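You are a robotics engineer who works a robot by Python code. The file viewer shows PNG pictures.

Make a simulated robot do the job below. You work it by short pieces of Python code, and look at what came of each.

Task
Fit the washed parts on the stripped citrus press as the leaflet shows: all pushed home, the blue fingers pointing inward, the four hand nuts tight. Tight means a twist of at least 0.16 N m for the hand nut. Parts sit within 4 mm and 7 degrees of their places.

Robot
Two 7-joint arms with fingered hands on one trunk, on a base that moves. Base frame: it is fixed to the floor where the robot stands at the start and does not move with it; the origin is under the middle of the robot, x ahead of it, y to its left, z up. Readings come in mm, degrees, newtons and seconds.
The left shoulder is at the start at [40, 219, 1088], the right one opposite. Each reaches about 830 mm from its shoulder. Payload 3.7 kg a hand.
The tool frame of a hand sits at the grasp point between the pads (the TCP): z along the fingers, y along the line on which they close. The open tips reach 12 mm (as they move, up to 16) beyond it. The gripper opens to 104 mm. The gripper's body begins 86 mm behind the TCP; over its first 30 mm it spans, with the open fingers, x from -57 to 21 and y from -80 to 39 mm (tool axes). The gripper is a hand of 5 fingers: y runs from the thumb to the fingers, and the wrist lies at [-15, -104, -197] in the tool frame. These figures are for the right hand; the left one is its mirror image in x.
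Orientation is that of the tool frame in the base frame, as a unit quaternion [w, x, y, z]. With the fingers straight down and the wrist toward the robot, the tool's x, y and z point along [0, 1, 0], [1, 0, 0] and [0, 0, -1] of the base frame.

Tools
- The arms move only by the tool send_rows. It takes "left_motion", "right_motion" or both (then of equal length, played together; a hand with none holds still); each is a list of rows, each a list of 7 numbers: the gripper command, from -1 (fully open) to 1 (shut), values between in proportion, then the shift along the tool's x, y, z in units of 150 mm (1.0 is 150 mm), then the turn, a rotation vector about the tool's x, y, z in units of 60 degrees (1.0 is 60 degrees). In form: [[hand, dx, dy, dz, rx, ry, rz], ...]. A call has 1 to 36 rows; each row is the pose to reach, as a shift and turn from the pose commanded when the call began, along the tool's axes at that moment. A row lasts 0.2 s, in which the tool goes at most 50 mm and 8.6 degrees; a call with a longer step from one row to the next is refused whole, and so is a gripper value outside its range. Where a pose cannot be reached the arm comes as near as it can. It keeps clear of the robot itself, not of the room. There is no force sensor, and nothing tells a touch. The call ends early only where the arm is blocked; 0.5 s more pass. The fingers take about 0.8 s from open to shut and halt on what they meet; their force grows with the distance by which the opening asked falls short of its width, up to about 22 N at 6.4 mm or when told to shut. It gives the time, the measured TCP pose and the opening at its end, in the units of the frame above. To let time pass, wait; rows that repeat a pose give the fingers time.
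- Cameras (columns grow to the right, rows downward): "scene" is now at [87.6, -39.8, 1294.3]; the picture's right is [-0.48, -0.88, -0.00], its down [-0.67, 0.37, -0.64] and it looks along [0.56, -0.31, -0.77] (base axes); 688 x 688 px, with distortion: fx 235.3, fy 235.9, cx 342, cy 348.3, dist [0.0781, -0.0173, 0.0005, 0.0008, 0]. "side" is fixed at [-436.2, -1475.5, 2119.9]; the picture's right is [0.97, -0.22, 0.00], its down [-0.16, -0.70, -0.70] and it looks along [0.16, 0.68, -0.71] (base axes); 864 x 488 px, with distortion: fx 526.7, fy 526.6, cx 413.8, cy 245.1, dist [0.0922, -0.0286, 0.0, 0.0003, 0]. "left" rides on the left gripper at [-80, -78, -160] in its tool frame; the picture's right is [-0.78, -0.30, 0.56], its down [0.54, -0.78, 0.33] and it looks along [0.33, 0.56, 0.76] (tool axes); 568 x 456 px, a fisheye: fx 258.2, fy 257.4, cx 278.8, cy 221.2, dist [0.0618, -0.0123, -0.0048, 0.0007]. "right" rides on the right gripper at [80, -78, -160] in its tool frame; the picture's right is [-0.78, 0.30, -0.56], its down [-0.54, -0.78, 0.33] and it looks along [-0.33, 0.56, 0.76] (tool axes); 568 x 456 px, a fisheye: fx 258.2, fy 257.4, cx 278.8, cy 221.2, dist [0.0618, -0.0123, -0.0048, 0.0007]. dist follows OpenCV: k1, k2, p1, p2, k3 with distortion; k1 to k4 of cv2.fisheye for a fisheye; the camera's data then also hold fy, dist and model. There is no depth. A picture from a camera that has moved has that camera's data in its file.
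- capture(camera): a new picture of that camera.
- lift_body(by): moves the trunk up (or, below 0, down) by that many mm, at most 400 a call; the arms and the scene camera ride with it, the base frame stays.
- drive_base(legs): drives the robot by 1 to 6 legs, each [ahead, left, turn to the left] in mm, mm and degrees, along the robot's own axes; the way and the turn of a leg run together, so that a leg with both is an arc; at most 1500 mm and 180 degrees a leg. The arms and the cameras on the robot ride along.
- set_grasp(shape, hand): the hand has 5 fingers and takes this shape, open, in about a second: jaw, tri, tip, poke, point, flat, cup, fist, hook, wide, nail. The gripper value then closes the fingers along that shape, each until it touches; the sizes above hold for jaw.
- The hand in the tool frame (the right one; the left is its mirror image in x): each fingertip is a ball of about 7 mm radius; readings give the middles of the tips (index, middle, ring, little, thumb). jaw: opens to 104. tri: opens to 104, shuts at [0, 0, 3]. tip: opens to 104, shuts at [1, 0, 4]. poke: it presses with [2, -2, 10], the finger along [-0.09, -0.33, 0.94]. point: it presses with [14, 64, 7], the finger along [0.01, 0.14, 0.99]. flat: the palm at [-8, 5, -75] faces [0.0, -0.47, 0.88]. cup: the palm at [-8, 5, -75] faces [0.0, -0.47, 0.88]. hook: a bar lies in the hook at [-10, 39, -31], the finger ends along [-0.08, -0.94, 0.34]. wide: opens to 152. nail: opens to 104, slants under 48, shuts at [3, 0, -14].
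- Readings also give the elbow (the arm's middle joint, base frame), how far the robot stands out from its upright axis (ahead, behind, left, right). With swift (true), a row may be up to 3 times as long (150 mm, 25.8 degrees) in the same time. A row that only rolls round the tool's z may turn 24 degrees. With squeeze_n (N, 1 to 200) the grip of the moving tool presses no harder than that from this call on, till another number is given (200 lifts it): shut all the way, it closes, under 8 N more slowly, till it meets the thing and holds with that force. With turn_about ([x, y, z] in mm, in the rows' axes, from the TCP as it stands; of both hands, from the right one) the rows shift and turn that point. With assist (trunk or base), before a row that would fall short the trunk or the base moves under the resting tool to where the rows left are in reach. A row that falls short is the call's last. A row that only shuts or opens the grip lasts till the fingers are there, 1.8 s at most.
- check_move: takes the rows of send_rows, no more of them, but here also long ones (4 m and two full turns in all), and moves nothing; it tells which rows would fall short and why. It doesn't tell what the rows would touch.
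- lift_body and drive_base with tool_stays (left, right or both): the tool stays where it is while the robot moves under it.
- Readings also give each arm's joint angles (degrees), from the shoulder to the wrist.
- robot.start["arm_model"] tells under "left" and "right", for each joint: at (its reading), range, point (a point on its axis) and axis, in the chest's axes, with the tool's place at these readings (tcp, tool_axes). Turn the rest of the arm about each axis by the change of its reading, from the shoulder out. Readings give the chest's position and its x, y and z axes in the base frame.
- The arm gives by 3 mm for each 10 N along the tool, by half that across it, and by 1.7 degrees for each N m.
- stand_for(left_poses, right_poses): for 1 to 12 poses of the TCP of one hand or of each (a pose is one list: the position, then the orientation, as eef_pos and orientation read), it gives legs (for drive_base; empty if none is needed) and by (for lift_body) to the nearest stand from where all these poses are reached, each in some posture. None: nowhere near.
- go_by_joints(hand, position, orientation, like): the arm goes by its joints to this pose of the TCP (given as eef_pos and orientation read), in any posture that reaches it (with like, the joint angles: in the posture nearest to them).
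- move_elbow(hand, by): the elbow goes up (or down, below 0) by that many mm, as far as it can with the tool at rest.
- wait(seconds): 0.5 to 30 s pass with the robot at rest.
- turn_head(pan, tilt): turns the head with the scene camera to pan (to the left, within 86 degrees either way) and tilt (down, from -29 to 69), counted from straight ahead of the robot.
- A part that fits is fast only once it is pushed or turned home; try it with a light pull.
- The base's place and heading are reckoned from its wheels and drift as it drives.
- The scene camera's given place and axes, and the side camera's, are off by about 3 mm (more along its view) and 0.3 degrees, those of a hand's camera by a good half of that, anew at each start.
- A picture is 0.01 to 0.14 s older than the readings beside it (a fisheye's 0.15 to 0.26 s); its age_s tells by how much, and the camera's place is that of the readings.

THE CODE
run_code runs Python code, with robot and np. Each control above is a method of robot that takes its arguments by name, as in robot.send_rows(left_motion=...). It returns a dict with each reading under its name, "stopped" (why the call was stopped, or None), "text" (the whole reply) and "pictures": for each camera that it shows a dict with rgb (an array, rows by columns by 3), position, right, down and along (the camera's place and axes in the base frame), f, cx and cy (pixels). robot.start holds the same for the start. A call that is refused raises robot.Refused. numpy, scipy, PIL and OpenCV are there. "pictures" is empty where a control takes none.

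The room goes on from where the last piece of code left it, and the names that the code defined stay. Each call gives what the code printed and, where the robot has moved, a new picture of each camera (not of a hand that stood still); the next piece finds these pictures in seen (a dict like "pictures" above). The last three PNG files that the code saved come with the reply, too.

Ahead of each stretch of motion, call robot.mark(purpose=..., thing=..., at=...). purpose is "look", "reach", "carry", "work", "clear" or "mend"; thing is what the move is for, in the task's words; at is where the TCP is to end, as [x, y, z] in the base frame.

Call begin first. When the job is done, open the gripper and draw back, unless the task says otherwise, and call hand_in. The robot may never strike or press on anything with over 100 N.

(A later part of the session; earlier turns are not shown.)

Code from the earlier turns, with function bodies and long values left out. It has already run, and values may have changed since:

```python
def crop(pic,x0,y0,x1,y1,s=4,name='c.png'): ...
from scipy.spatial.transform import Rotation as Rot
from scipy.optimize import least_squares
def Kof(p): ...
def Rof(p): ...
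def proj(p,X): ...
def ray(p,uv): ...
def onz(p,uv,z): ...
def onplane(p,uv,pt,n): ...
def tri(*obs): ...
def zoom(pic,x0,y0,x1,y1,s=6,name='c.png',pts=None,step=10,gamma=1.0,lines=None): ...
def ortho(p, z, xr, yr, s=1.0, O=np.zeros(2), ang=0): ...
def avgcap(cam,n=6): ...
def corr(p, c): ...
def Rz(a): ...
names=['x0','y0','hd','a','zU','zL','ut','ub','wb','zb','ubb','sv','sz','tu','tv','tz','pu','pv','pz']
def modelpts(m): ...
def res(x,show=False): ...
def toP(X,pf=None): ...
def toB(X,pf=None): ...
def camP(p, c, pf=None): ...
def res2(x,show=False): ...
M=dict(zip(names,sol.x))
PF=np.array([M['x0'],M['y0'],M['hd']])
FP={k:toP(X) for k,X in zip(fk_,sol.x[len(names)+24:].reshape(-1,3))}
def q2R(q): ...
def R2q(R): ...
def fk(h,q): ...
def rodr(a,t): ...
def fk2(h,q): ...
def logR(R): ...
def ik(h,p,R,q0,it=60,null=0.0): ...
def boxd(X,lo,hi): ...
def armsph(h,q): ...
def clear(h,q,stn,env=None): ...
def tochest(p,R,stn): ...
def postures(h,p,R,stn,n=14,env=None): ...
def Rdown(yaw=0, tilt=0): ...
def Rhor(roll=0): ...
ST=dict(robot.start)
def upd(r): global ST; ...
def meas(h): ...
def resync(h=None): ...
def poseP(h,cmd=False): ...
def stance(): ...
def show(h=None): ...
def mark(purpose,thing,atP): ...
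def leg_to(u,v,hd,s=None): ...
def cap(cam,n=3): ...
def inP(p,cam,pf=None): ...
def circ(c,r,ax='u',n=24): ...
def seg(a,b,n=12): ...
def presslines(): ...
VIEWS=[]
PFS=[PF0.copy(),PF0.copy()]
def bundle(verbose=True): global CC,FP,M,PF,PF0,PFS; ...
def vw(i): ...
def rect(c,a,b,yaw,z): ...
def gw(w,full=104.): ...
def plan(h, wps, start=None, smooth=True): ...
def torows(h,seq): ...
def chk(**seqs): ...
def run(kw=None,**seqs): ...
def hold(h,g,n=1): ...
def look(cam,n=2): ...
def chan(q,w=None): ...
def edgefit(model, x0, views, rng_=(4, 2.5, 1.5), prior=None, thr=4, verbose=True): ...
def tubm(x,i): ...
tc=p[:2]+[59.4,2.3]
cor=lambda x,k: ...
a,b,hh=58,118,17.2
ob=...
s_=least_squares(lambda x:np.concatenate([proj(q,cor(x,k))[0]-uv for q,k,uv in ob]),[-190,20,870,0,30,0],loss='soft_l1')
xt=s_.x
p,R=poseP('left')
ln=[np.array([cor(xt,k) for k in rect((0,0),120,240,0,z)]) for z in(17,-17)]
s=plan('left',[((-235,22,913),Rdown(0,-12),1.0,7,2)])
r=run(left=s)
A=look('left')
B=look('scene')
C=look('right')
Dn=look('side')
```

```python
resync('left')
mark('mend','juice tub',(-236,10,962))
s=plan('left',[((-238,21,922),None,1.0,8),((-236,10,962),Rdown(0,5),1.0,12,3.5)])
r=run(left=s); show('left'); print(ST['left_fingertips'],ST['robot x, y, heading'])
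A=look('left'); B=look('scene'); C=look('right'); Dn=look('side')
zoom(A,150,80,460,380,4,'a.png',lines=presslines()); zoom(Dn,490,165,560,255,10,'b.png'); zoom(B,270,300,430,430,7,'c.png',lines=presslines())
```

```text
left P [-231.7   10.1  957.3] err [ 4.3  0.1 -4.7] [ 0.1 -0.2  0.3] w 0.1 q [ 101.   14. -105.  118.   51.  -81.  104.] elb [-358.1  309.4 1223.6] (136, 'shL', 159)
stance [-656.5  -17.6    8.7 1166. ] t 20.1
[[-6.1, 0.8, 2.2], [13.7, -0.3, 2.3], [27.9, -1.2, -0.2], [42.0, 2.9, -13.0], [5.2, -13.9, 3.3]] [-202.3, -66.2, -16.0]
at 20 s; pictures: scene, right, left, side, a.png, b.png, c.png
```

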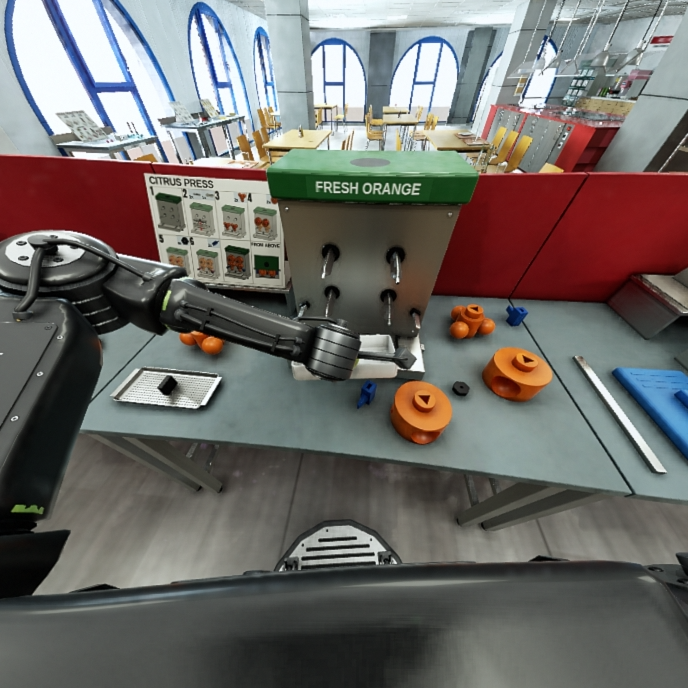

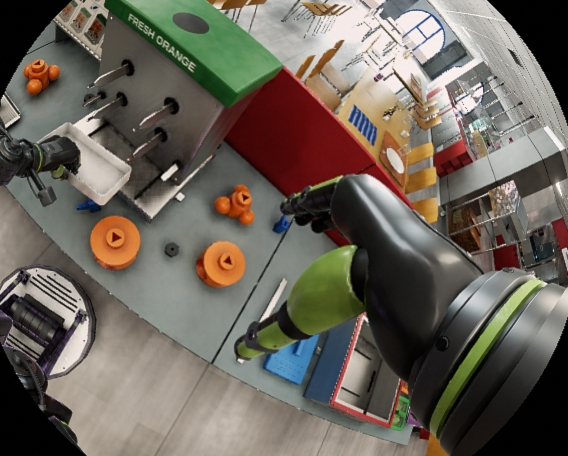

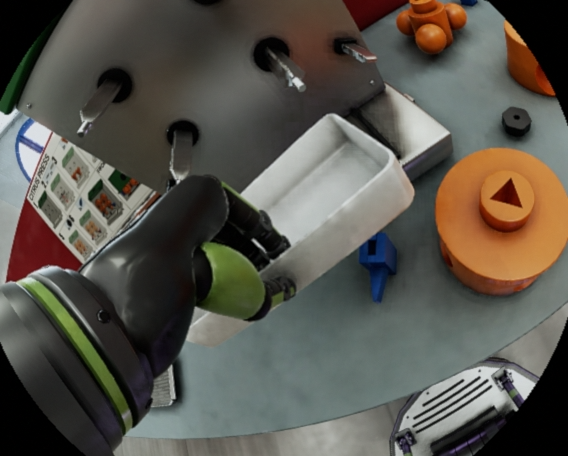

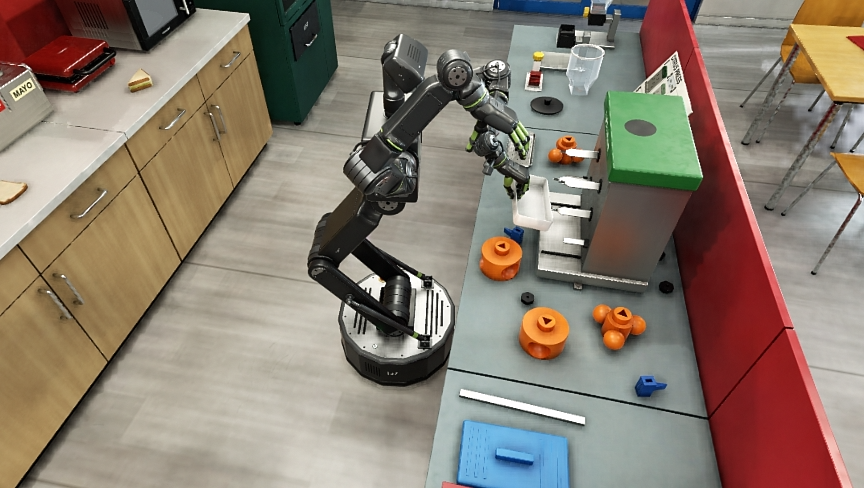

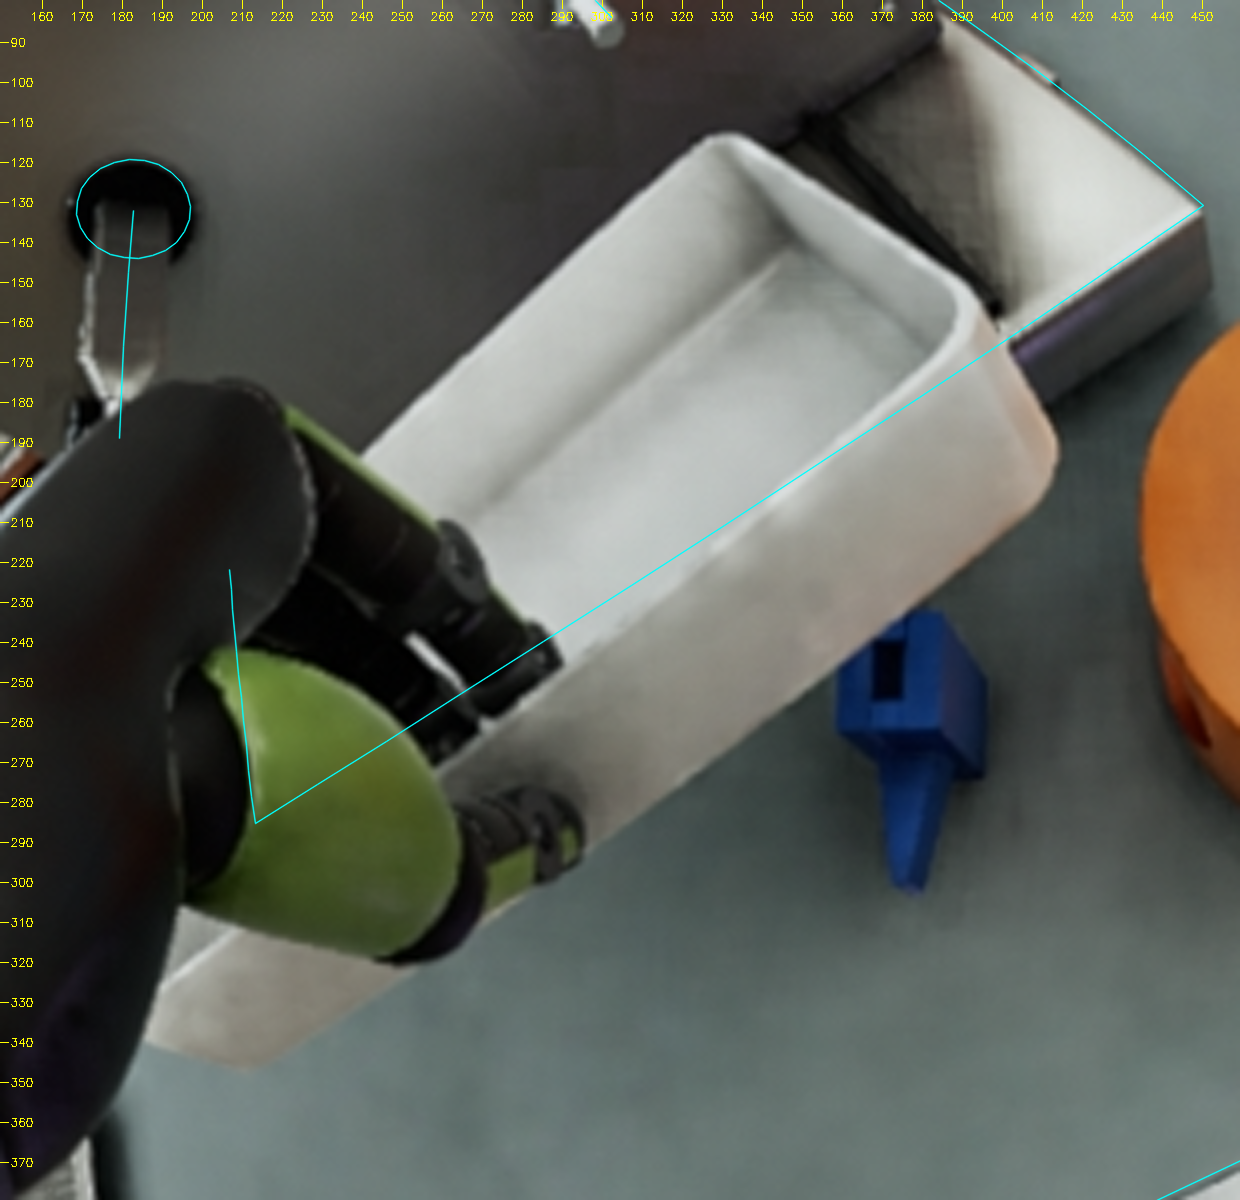

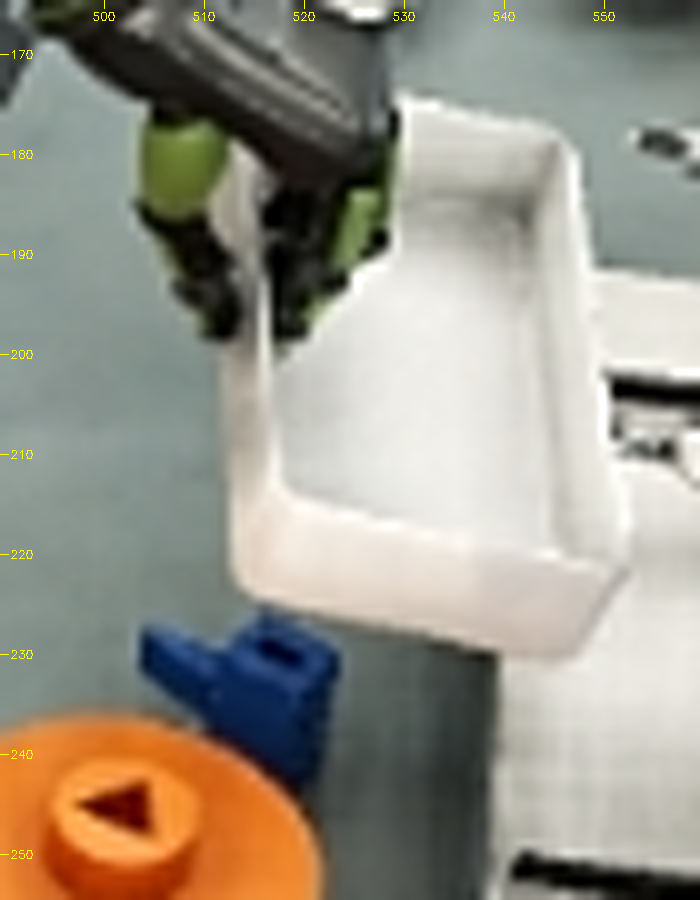

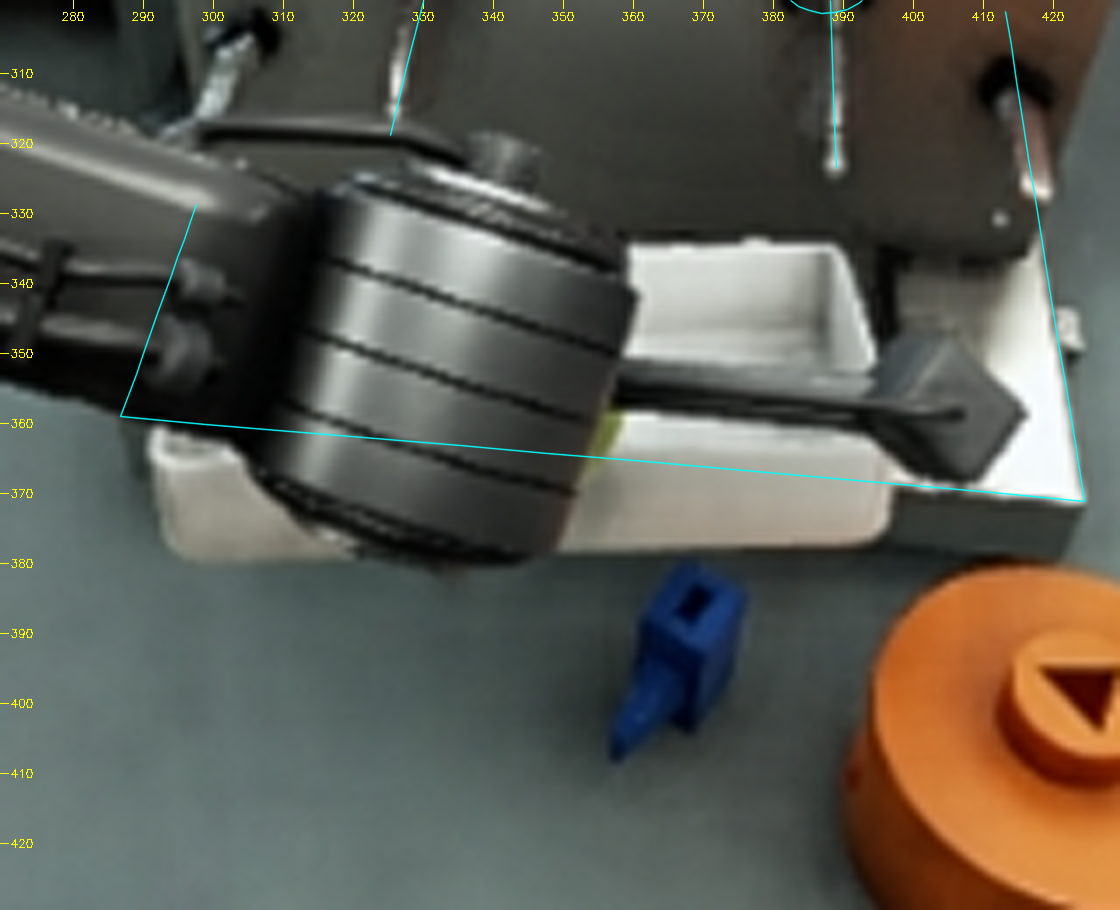

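```python
def linefit(model,x0,obs,prior=None):
    # obs: (view, edge name, [uv,...]); model(x)-> {name:(a,b)} straight 3D edges; residual = angle to the plane through the edge, in px
    rays=[(q,k,np.array([ray(q,uv) for uv in U])) for q,k,U in obs]
    def rs(x):
        E=model(x); r=[]
        for q,k,rr in rays:
            a,b=E[k]; n=np.cross(a-q['position'],b-q['position']); n/=np.linalg.norm(n); r.append(rr@n*q['f']/.5)
        if prior is not None: r.append((x-np.array(x0))/np.array(prior))
        return np.concatenate(r)
    s=least_squares(rs,np.array(x0,float),loss='soft_l1'); print('fit',np.round(s.x,1),'res px',np.round(s.fun[:sum(len(o[2]) for o in obs)]*.5,1)); return s.x
def tubE(x):
    Rm=Rot.from_euler('ZYX',x[3:6],degrees=True).as_matrix(); a,b,H,t=x[6]/2,x[7]/2,x[8],x[9]; T=lambda *k:Rm@np.array(k,float)+x[:3]
    E={}
    for nm,z,d in(('t',H,0),('b',0,t)):
        E['far'+nm]=(T(a-d,b,z),T(a-d,-b,z)); E['near'+nm]=(T(-a+d,b,z),T(-a+d,-b,z)); E['right'+nm]=(T(a,-b+d,z),T(-a,-b+d,z)); E['left'+nm]=(T(a,b-d,z),T(-a,b-d,z))
    return E
ob=[(A,'fart',[(240,193),(280,155.5),(322,117.5)]),(A,'rightt',[(340,115.7),(385,145.5)]),(A,'nearb',[(220,344.5),(300,286),(400,211.5)]),(A,'neart',[(270,266),(380,178.5),(195,325)]),
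(Dn,'fart',[(547.8,182),(552.5,217)]),(Dn,'leftt',[(531,174.3),(543,177)]),(Dn,'rightb',[(517,225.6),(544,230.3)]),(Dn,'nearb',[(511.6,201),(512.6,220)]),(Dn,'rightt',[(521,215.8),(547,221)]),
(B,'nearb',[(298,379.7),(350,378.8),(390,377.3)]),(B,'fart',[(361,334.3),(386,334.4)]),(B,'rightt',[(390.3,338),(394,349)])]
xt=linefit(tubE,[-176,22,925,6,8,0,120,240,36,1],ob,prior=[50,50,50,30,30,30,1,1,4,2])
E=tubE(xt); ln=[seg(*e) for e in E.values()]
zoom(A,150,80,460,380,3,'a.png',lines=ln); zoom(C,30,100,160,220,7,'b.png',lines=ln)
p,R=poseP('left'); Rt=Rot.from_euler('ZYX',xt[3:6],degrees=True).as_matrix()
print('tcp in tub',Rt.T@(p-xt[:3]))
```

```text
fit [-183.5   24.2  920.     6.7   10.6   -1.6  120.2  240.2   40.     0.9] res px [ 0.1  0.3  0.2 -0.   0.   1.9 -1.8  0.  -1.1  0.5  0.2 -0.7 -0.2  0.3  0.1 -0.4  0.2 -0.2  0.1  0.6  0.5  0.   0.5 -0.1 -0.9 -0.1 -0.1 -0.4]
tcp in tub [-55.6  -9.2  27.3]
at 20 s; pictures: a.png, b.png
```

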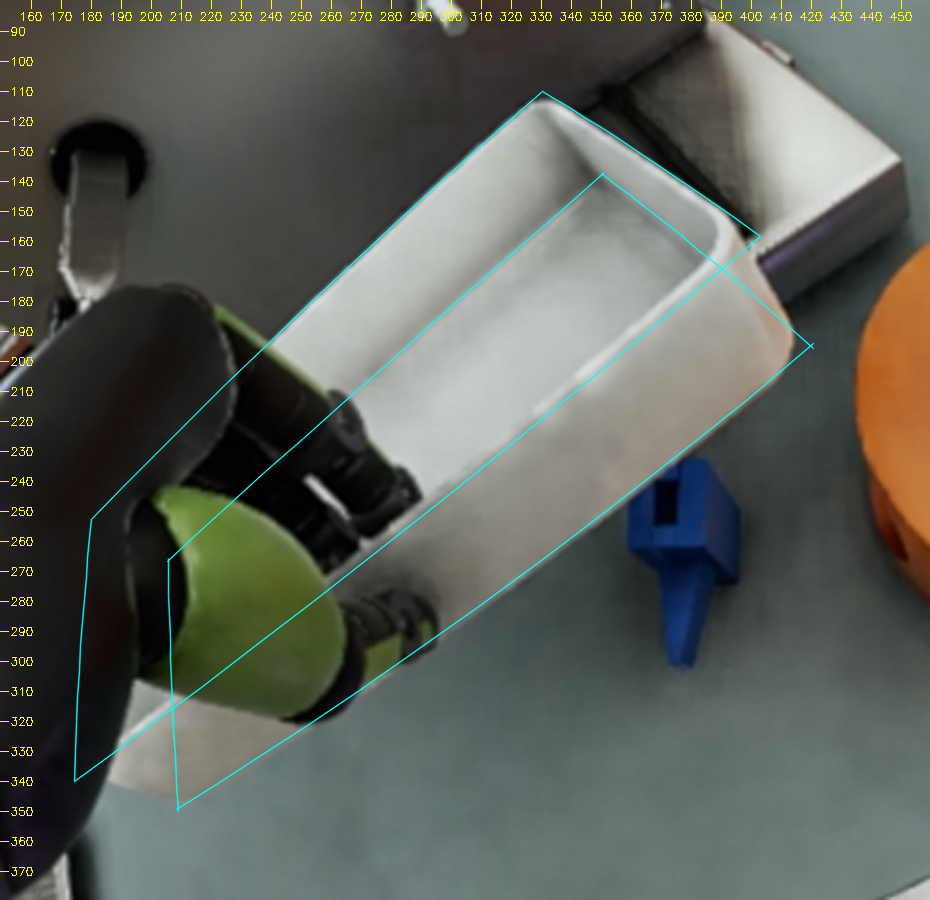

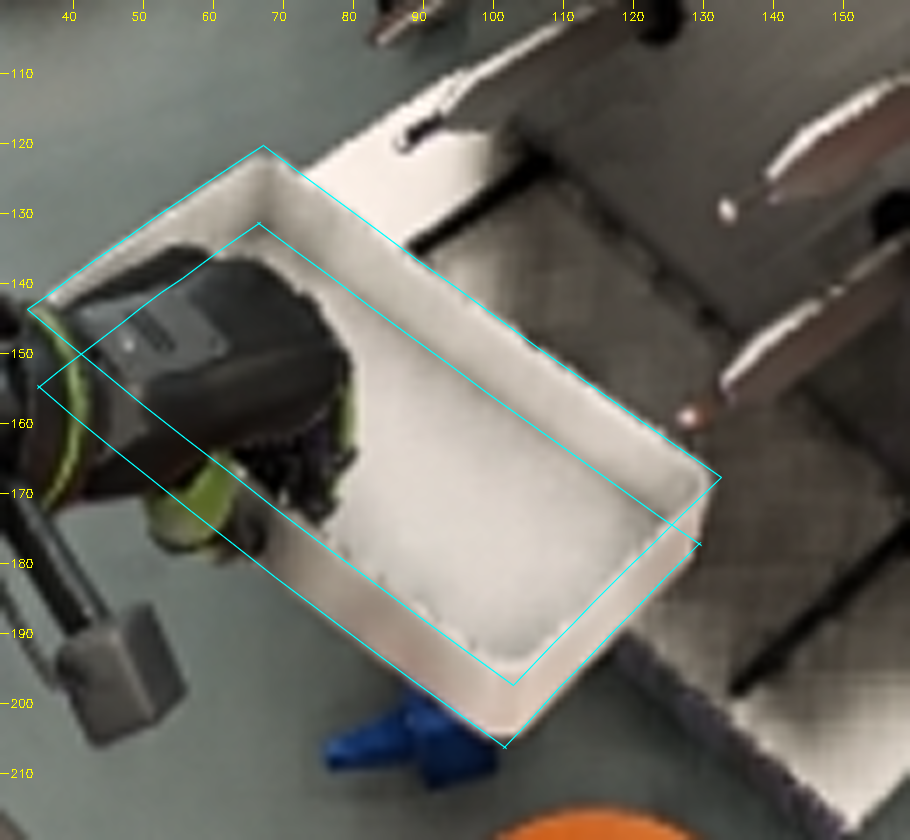

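```python
resync('left'); p,R=poseP('left'); pin=Rt.T@(p-xt[:3]); Rin=Rt.T@R
def handfor(c,Ro): return np.array(c)+Ro@pin,Ro@Rin
Ro=Rot.from_euler('y',2,degrees=True).as_matrix()
p1,R1=handfor((-125,0,895),Ro); p2,R2=handfor((-72,0,868),Ro); print(p1,p2,np.round(R2,2))
mark('carry','juice tub',handfor((-58,0,848.5),np.eye(3))[0])
r=run(left=plan('left',[(p1,R1,1.0,20,3.5),(p2,R2,1.0,15)])); show('left'); print(ST['left_fingertips'])
A=look('left'); B=look('scene'); C=look('right'); Dn=look('side')
p,R=poseP('left'); Rt=R@Rin.T; xp=np.concatenate([p-Rt@pin,Rot.from_matrix(Rt).as_euler('ZYX',degrees=True),xt[6:]]); print(xp)
ln=[seg(*e) for e in tubE(xp).values()]
zoom(A,150,60,460,380,4,'a.png',lines=ln+presslines()); zoom(C,50,100,190,225,9,'b.png',lines=ln); zoom(B,280,310,430,390,9,'c.png',lines=ln)
```

```text
[-179.6   -9.2  924.2] [-126.6   -9.2  897.2] [[ 0.1  1.   0.2]
 [ 1.  -0.1  0. ]
 [ 0.1  0.2 -1. ]]
left P [-126.8   -7.4  897.9] err [-0.2  1.8  0.7] [0.3 0.3 0. ] w 0.1 q [  93.    8. -112.   97.   35.  -65.   96.] elb [-341.4  280.1 1178.7] (129, 'shL', 80)
stance [-656.2  -17.8    8.7 1166.1] t 22.4
[[-6.2, -1.8, 1.5], [8.2, -0.4, 1.9], [28.4, -0.5, -0.4], [42.3, 2.7, -12.5], [5.9, -12.8, 3.6]]
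[-72.3   2.  868.4   0.    2.3   0.3 120.2 240.2  40.    0.9]
at 22 s; pictures: scene, left, side, a.png, b.png, c.png
```

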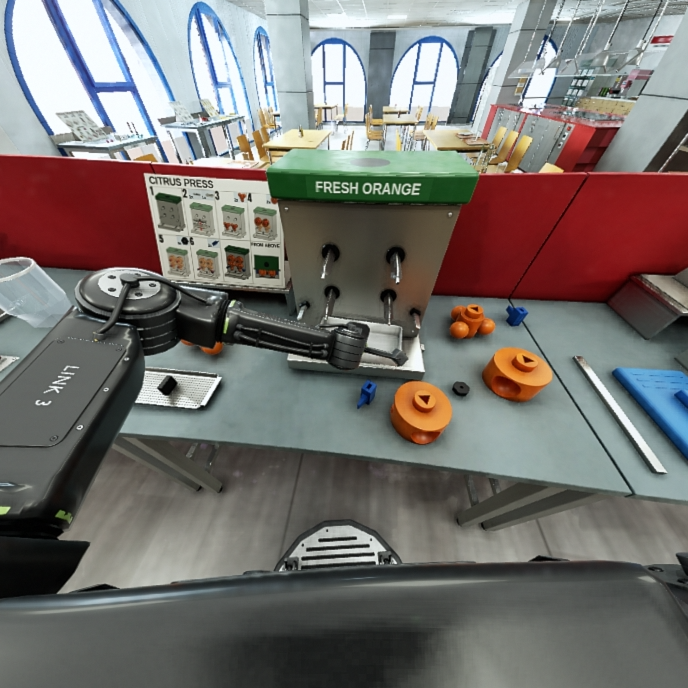

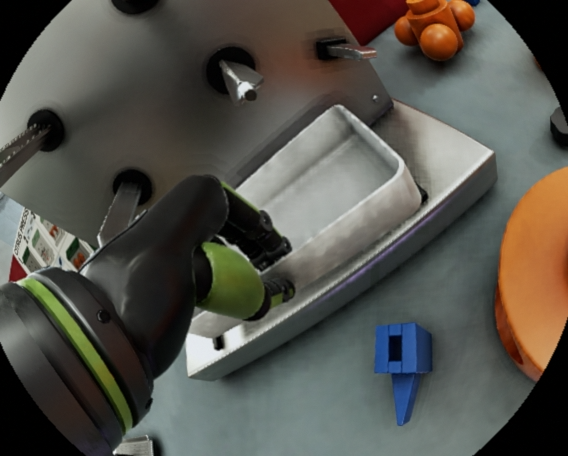

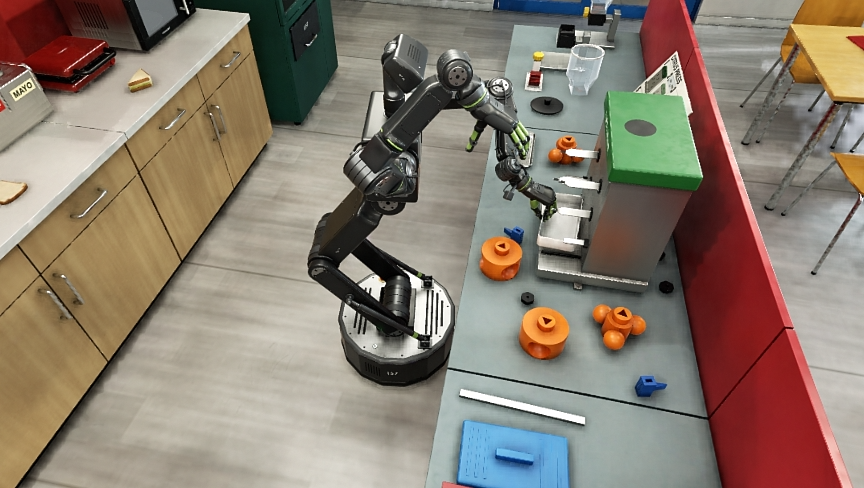

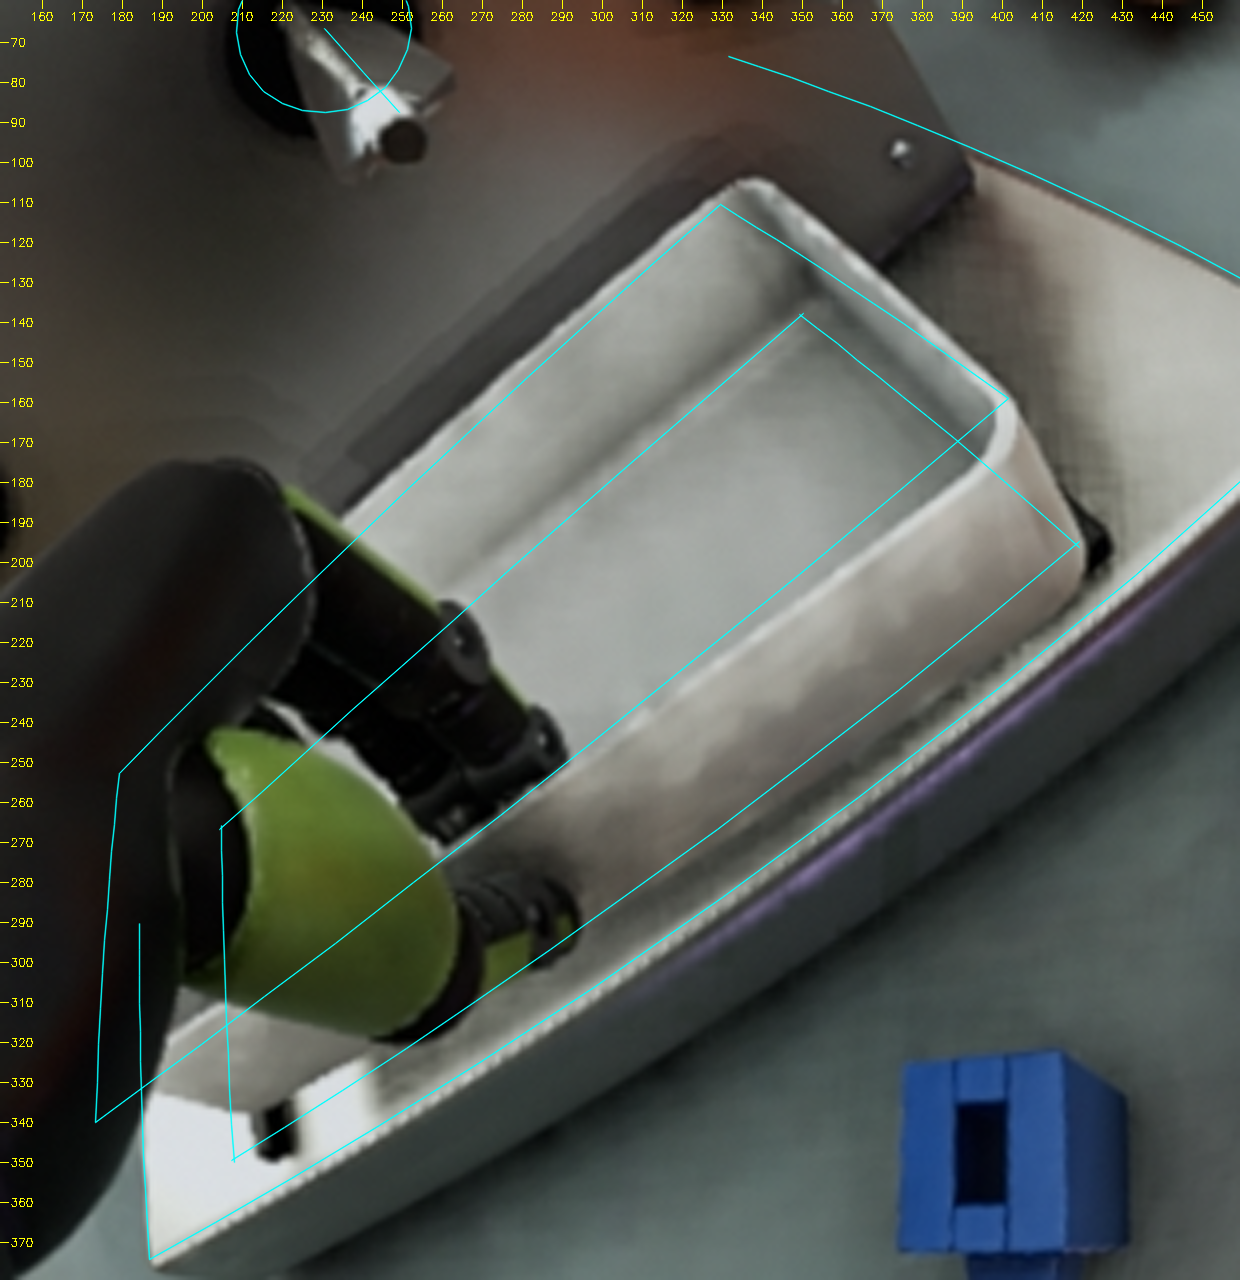

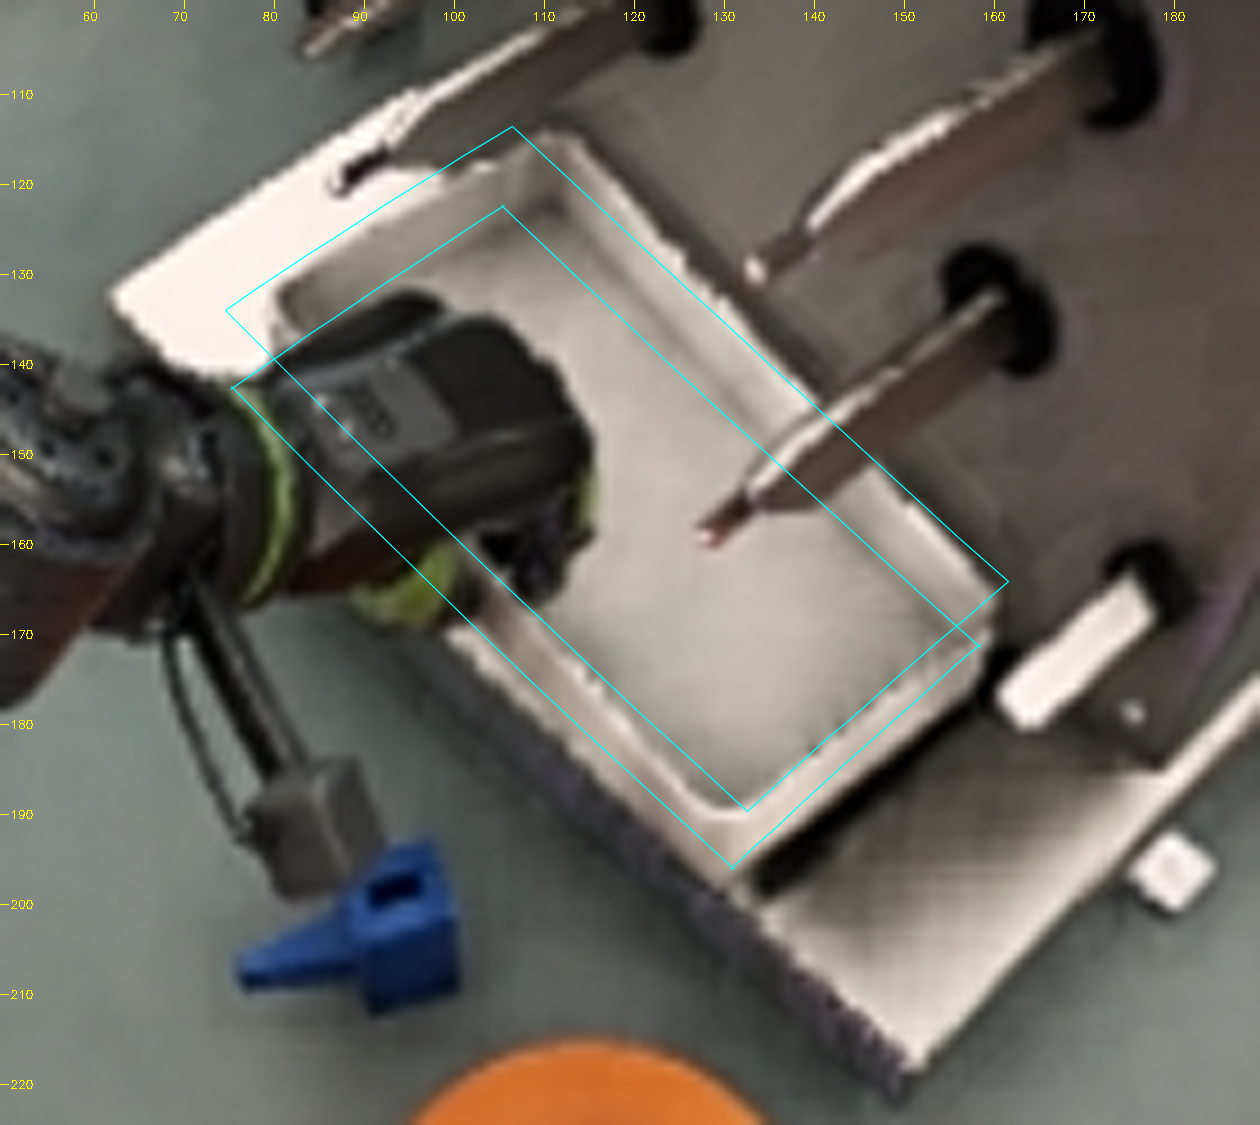

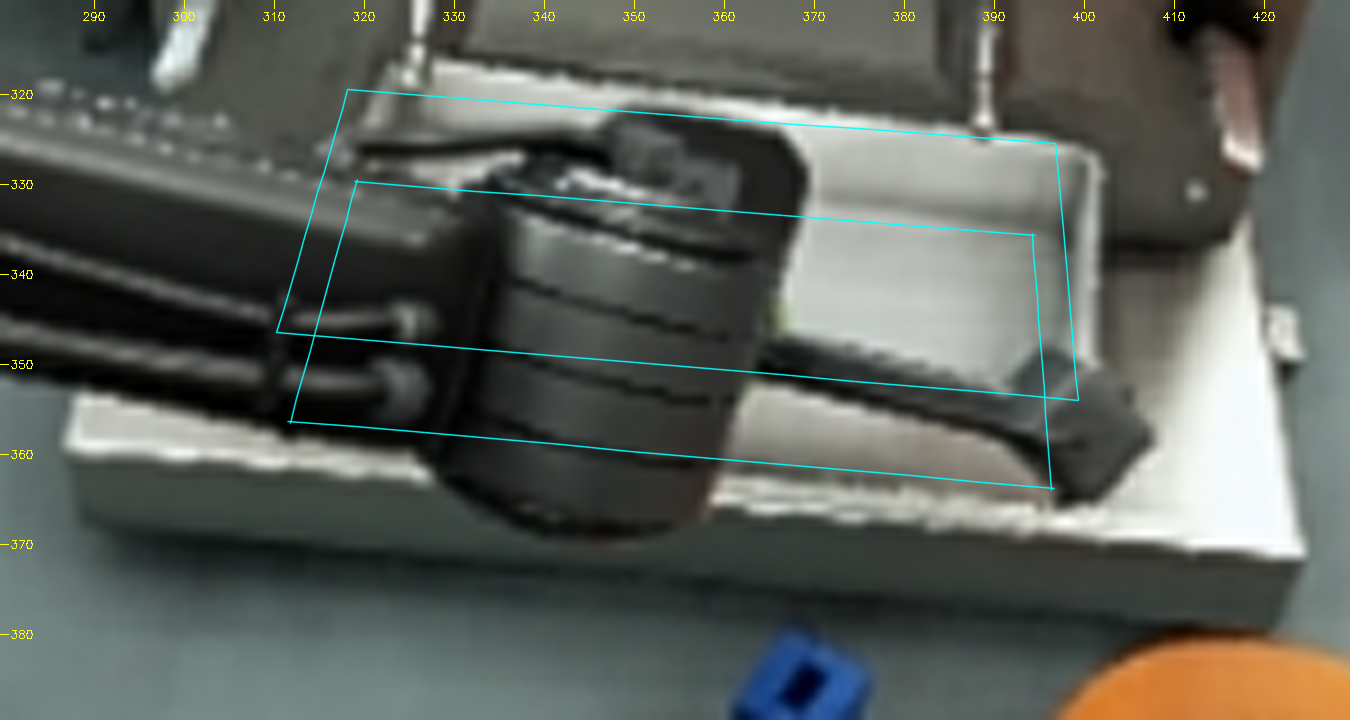

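```python
fp=list(FP.values())+[np.array(v) for v in modelpts([M[k] for k in names]).values()]
zoom(A,0,0,290,260,4.5,'a.png',pts=fp); zoom(A,280,0,568,260,4.5,'b.png',pts=fp); zoom(B,260,190,560,450,4.5,'c.png',pts=fp,lines=presslines())
```

```text
at 22 s; pictures: a.png, b.png, c.png
```

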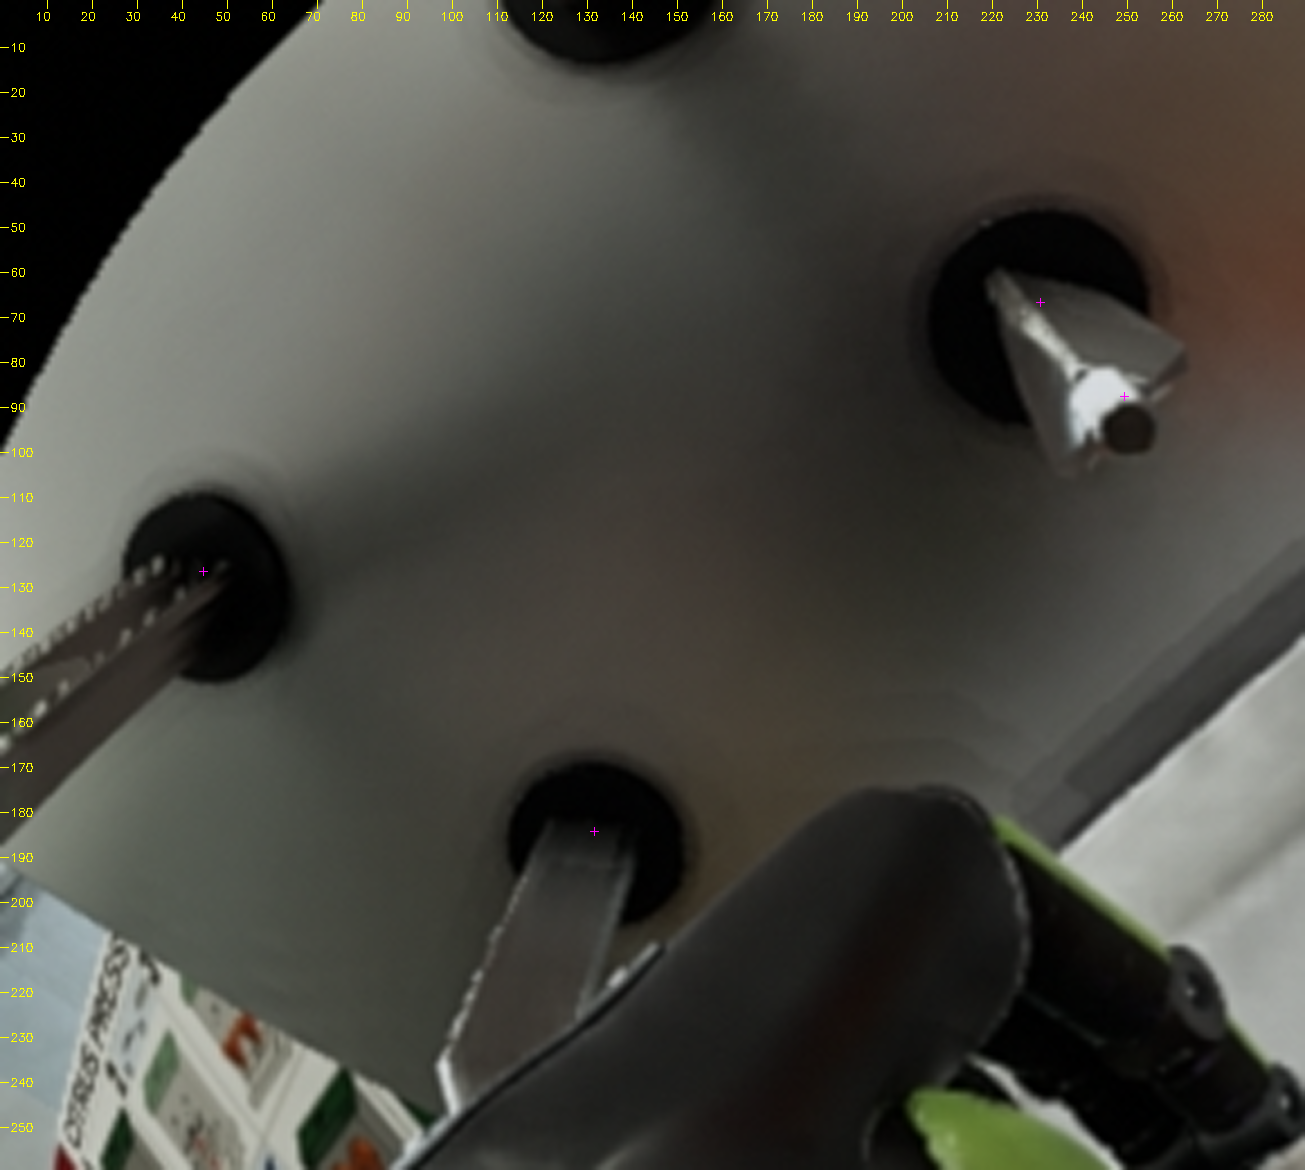

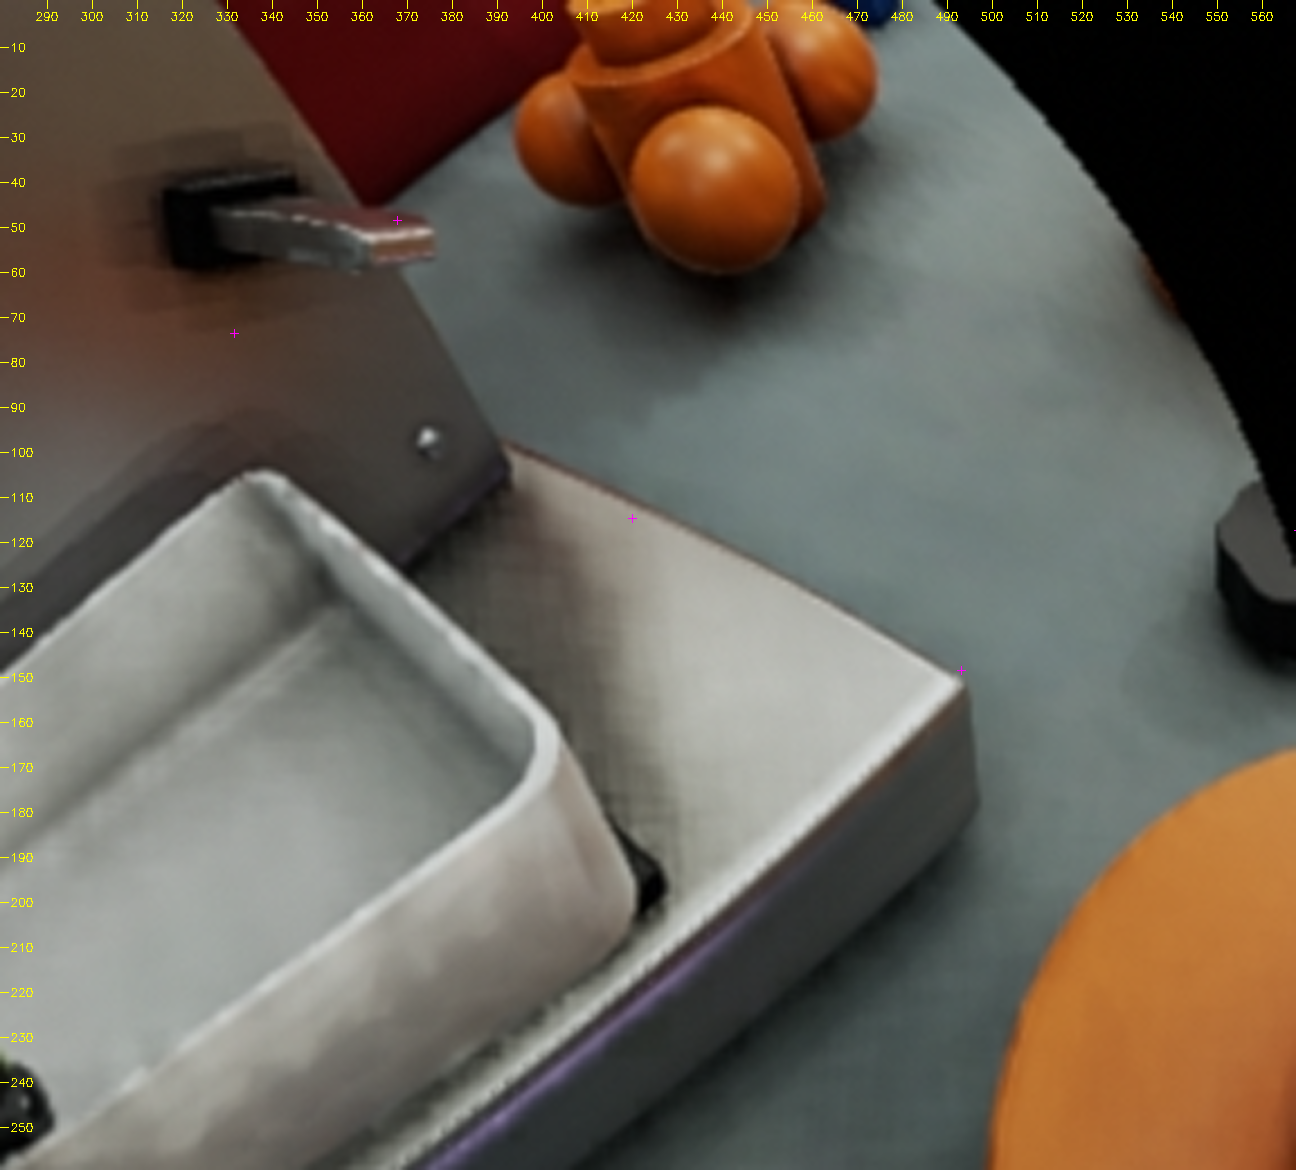

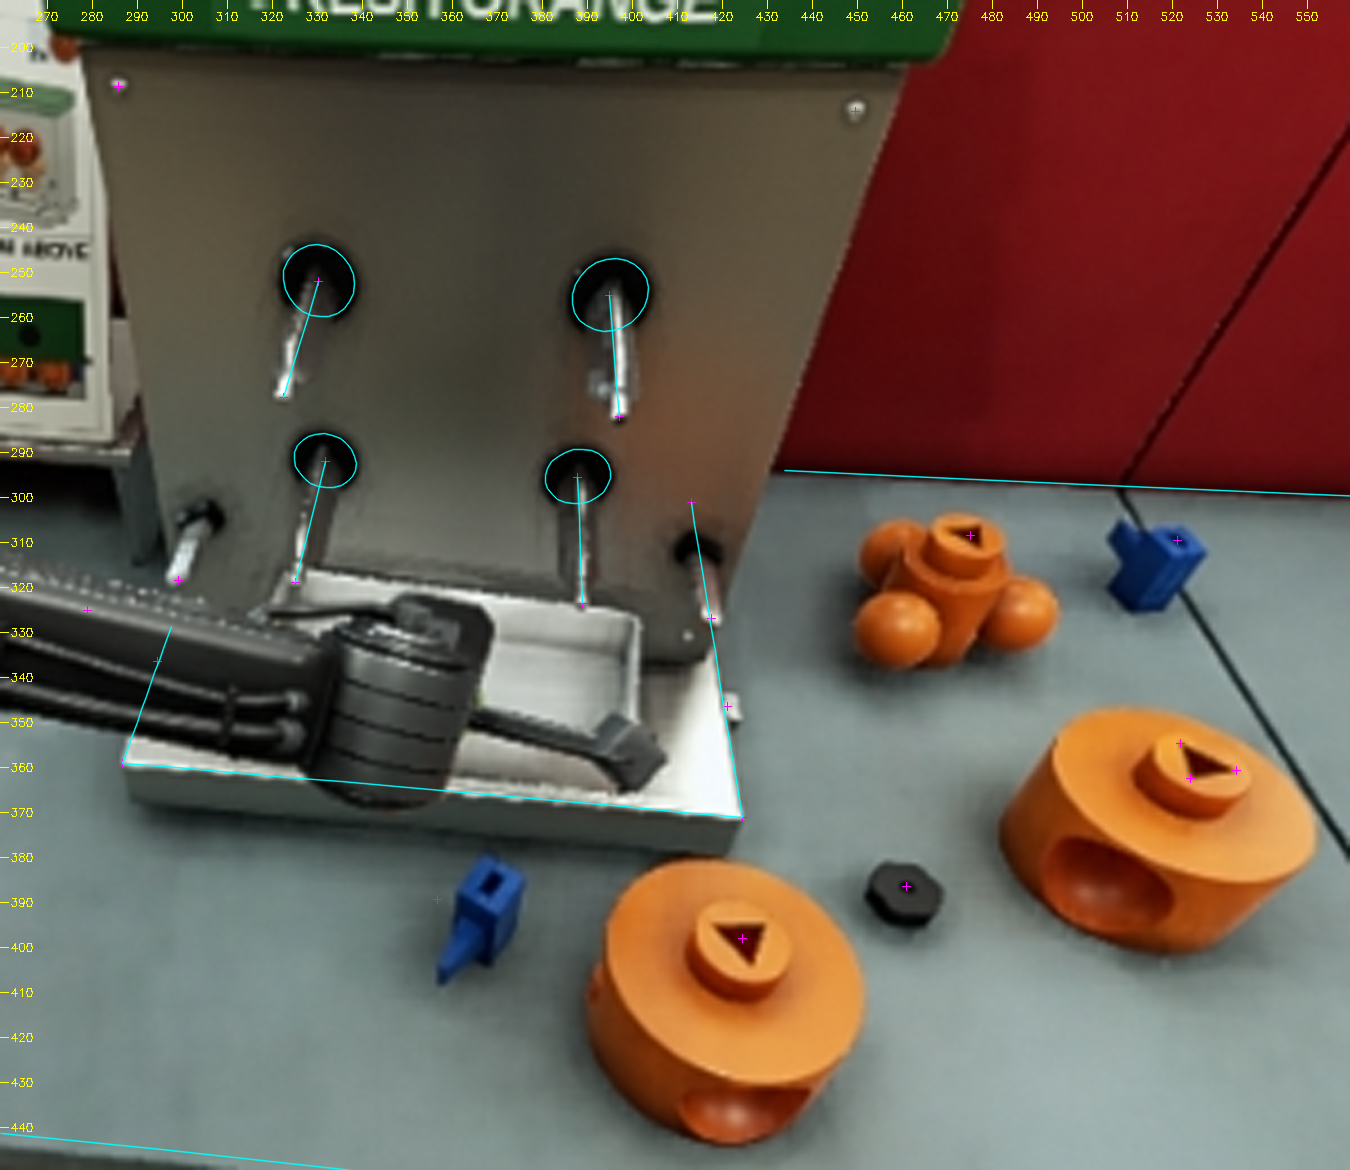

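```python
PFS.append(PF.copy())
VIEWS.append(('left',A['raw'],2,{'LRt':(250.3,94.5),'LRr':(230.5,70.2),'ULr':(45.8,130),'LLr':(132,187),'baseFR':(494.5,150.7),'baseFL':(187.7,376.3),'pegRt':(368.5,53.3)}))
VIEWS.append(('scene',B['raw'],2,{'baseFL':(286.7,359.1),'baseFR':(424.5,371),'ULr':(330.2,251.8),'URr':(395.2,254.8),'LLr':(331.7,291.7),'LRr':(388,295.2),'scL':(285.8,208.5),'scR':(449.6,214),'d1':(424.7,398),'nut2':(461,386.4),'d2a':(521.8,354.8),'d2b':(534.5,361),'d2c':(523.6,362.7),'b2':(521.2,309.6)}))
VIEWS.append(('right',C['raw'],2,{'baseFL':(61.4,132.3),'baseFR':(151.2,218.4),'URr':(171,104.8),'LRr':(160.4,134),'URt':(133.2,129.5),'LRt':(128,159.2),'tabR':(179.6,196.6)}))
bundle()
```

```text
0 scene b1 [0.2 1.2]
3 side pegRt [0.9 0.5]
{'a': 78.4, 'zU': 1111.5, 'zL': 998.9, 'ut': -118.3, 'ub': -131.8, 'wb': 199.0, 'zb': 846.4, 'ubb': 200.7, 'sv': 173.0, 'sz': 1200.0, 'tu': 0.2, 'tv': 213.3, 'tz': 810.6, 'pu': -68.8, 'pv': 161.9, 'pz': 951.6}
{'S': [2.12, 5.22, -3.95, 0.3, -0.09, -0.43], 'R': [0.74, -1.79, 2.14, -0.04, 0.03, 0.09], 'L': [-0.52, -0.81, 1.25, -0.21, 0.04, -0.11], 'D': [-2.08, 0.58, -0.89, -0.06, -0.15, 0.12]}
[[403.06, -326.15, -24.83], [403.37, -325.51, -24.76], [402.86, -324.88, -24.77]]
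{'nut1': [40.5, 278.6, 820.1], 'nut2': [-153.3, -299.3, 820.1], 'd2a': [-89.0, -435.9, 897.7], 'd2b': [-107.0, -457.7, 897.6], 'd2c': [-115.8, -430.7, 897.6], 'b2': [166.4, -548.9, 858.3], 'b1': [-221.8, -13.5, 858.3], 'rL': [-52.5, 481.4, 897.6], 'rR': [103.9, -371.5, 897.5], 'd1': [-253.0, -170.4, 897.6], 'rLb1': [-91.5, 447.7, 834.9]}
at 22 s; pictures: none, as the robot has not moved
```

```python
def re(q,cam):
    o=inP(q['raw'],cam); o['raw']=q['raw']; return o
A,B,C,Dn=re(A,'left'),re(B,'scene'),re(C,'right'),re(Dn,'side')
ob=[(A,'fart',[(237,187.5),(290,142.5),(331,107)]),(A,'rightt',[(345,107.5),(370,128.5),(397,155)]),(A,'nearb',[(226,332.5),(239,325),(405,218)]),(A,'neart',[(330,226.5),(388,183.5)]),
(B,'fart',[(330,316.3),(345,318.7),(395,325)]),(B,'rightt',[(401.8,332),(401.7,347)]),(B,'nearb',[(365,362),(390,365)]),(B,'leftt',[(323,318),(319.5,325)]),
(C,'fart',[(116,117.5),(147,151),(158,162)]),(C,'leftt',[(84,129),(95,122)]),(C,'rightb',[(136,193.5),(156,177)])]
xt=linefit(tubE,[-66,-8,866,-2,2,0,120,240,42,1],ob,prior=[50,50,50,30,30,30,1,1,3,2])
ln=[seg(*e) for e in tubE(xt).values()]
zoom(A,150,60,460,380,3,'a.png',lines=ln+presslines()); zoom(Dn,520,185,600,270,12,'b.png',lines=ln); zoom(Dn,520,185,600,270,12,'c.png')
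print('rails', onz(A,(218,349),846.4), onz(A,(213,344),846.4),onz(A,(224,345),846.4), onz(A,(427.7,196.5),846.4),onz(A,(422,203),846.4))
```

```text
fit [-68.8  -6.  866.   -4.5  -1.4  -0.1 119.9 239.8  44.1   0.8] res px [-0.7  0.8 -0.  -0.2 -0.2  1.4  0.3  0.1 -0.5  0.1 -0.1 -0.4  0.1  0.4 -0.7 -1.1  0.7  0.1 -1.  -0.2 -0.1  0.2 -0.1  0.2  0.5 -0.1  0.3]
rails [-120.1  133.5  846.4] [-110.3  141.4  846.4] [-119.8  122.5  846.4] [-120.7 -129.3  846.4] [-121.9 -121.9  846.4]
at 22 s; pictures: a.png, b.png, c.png
```

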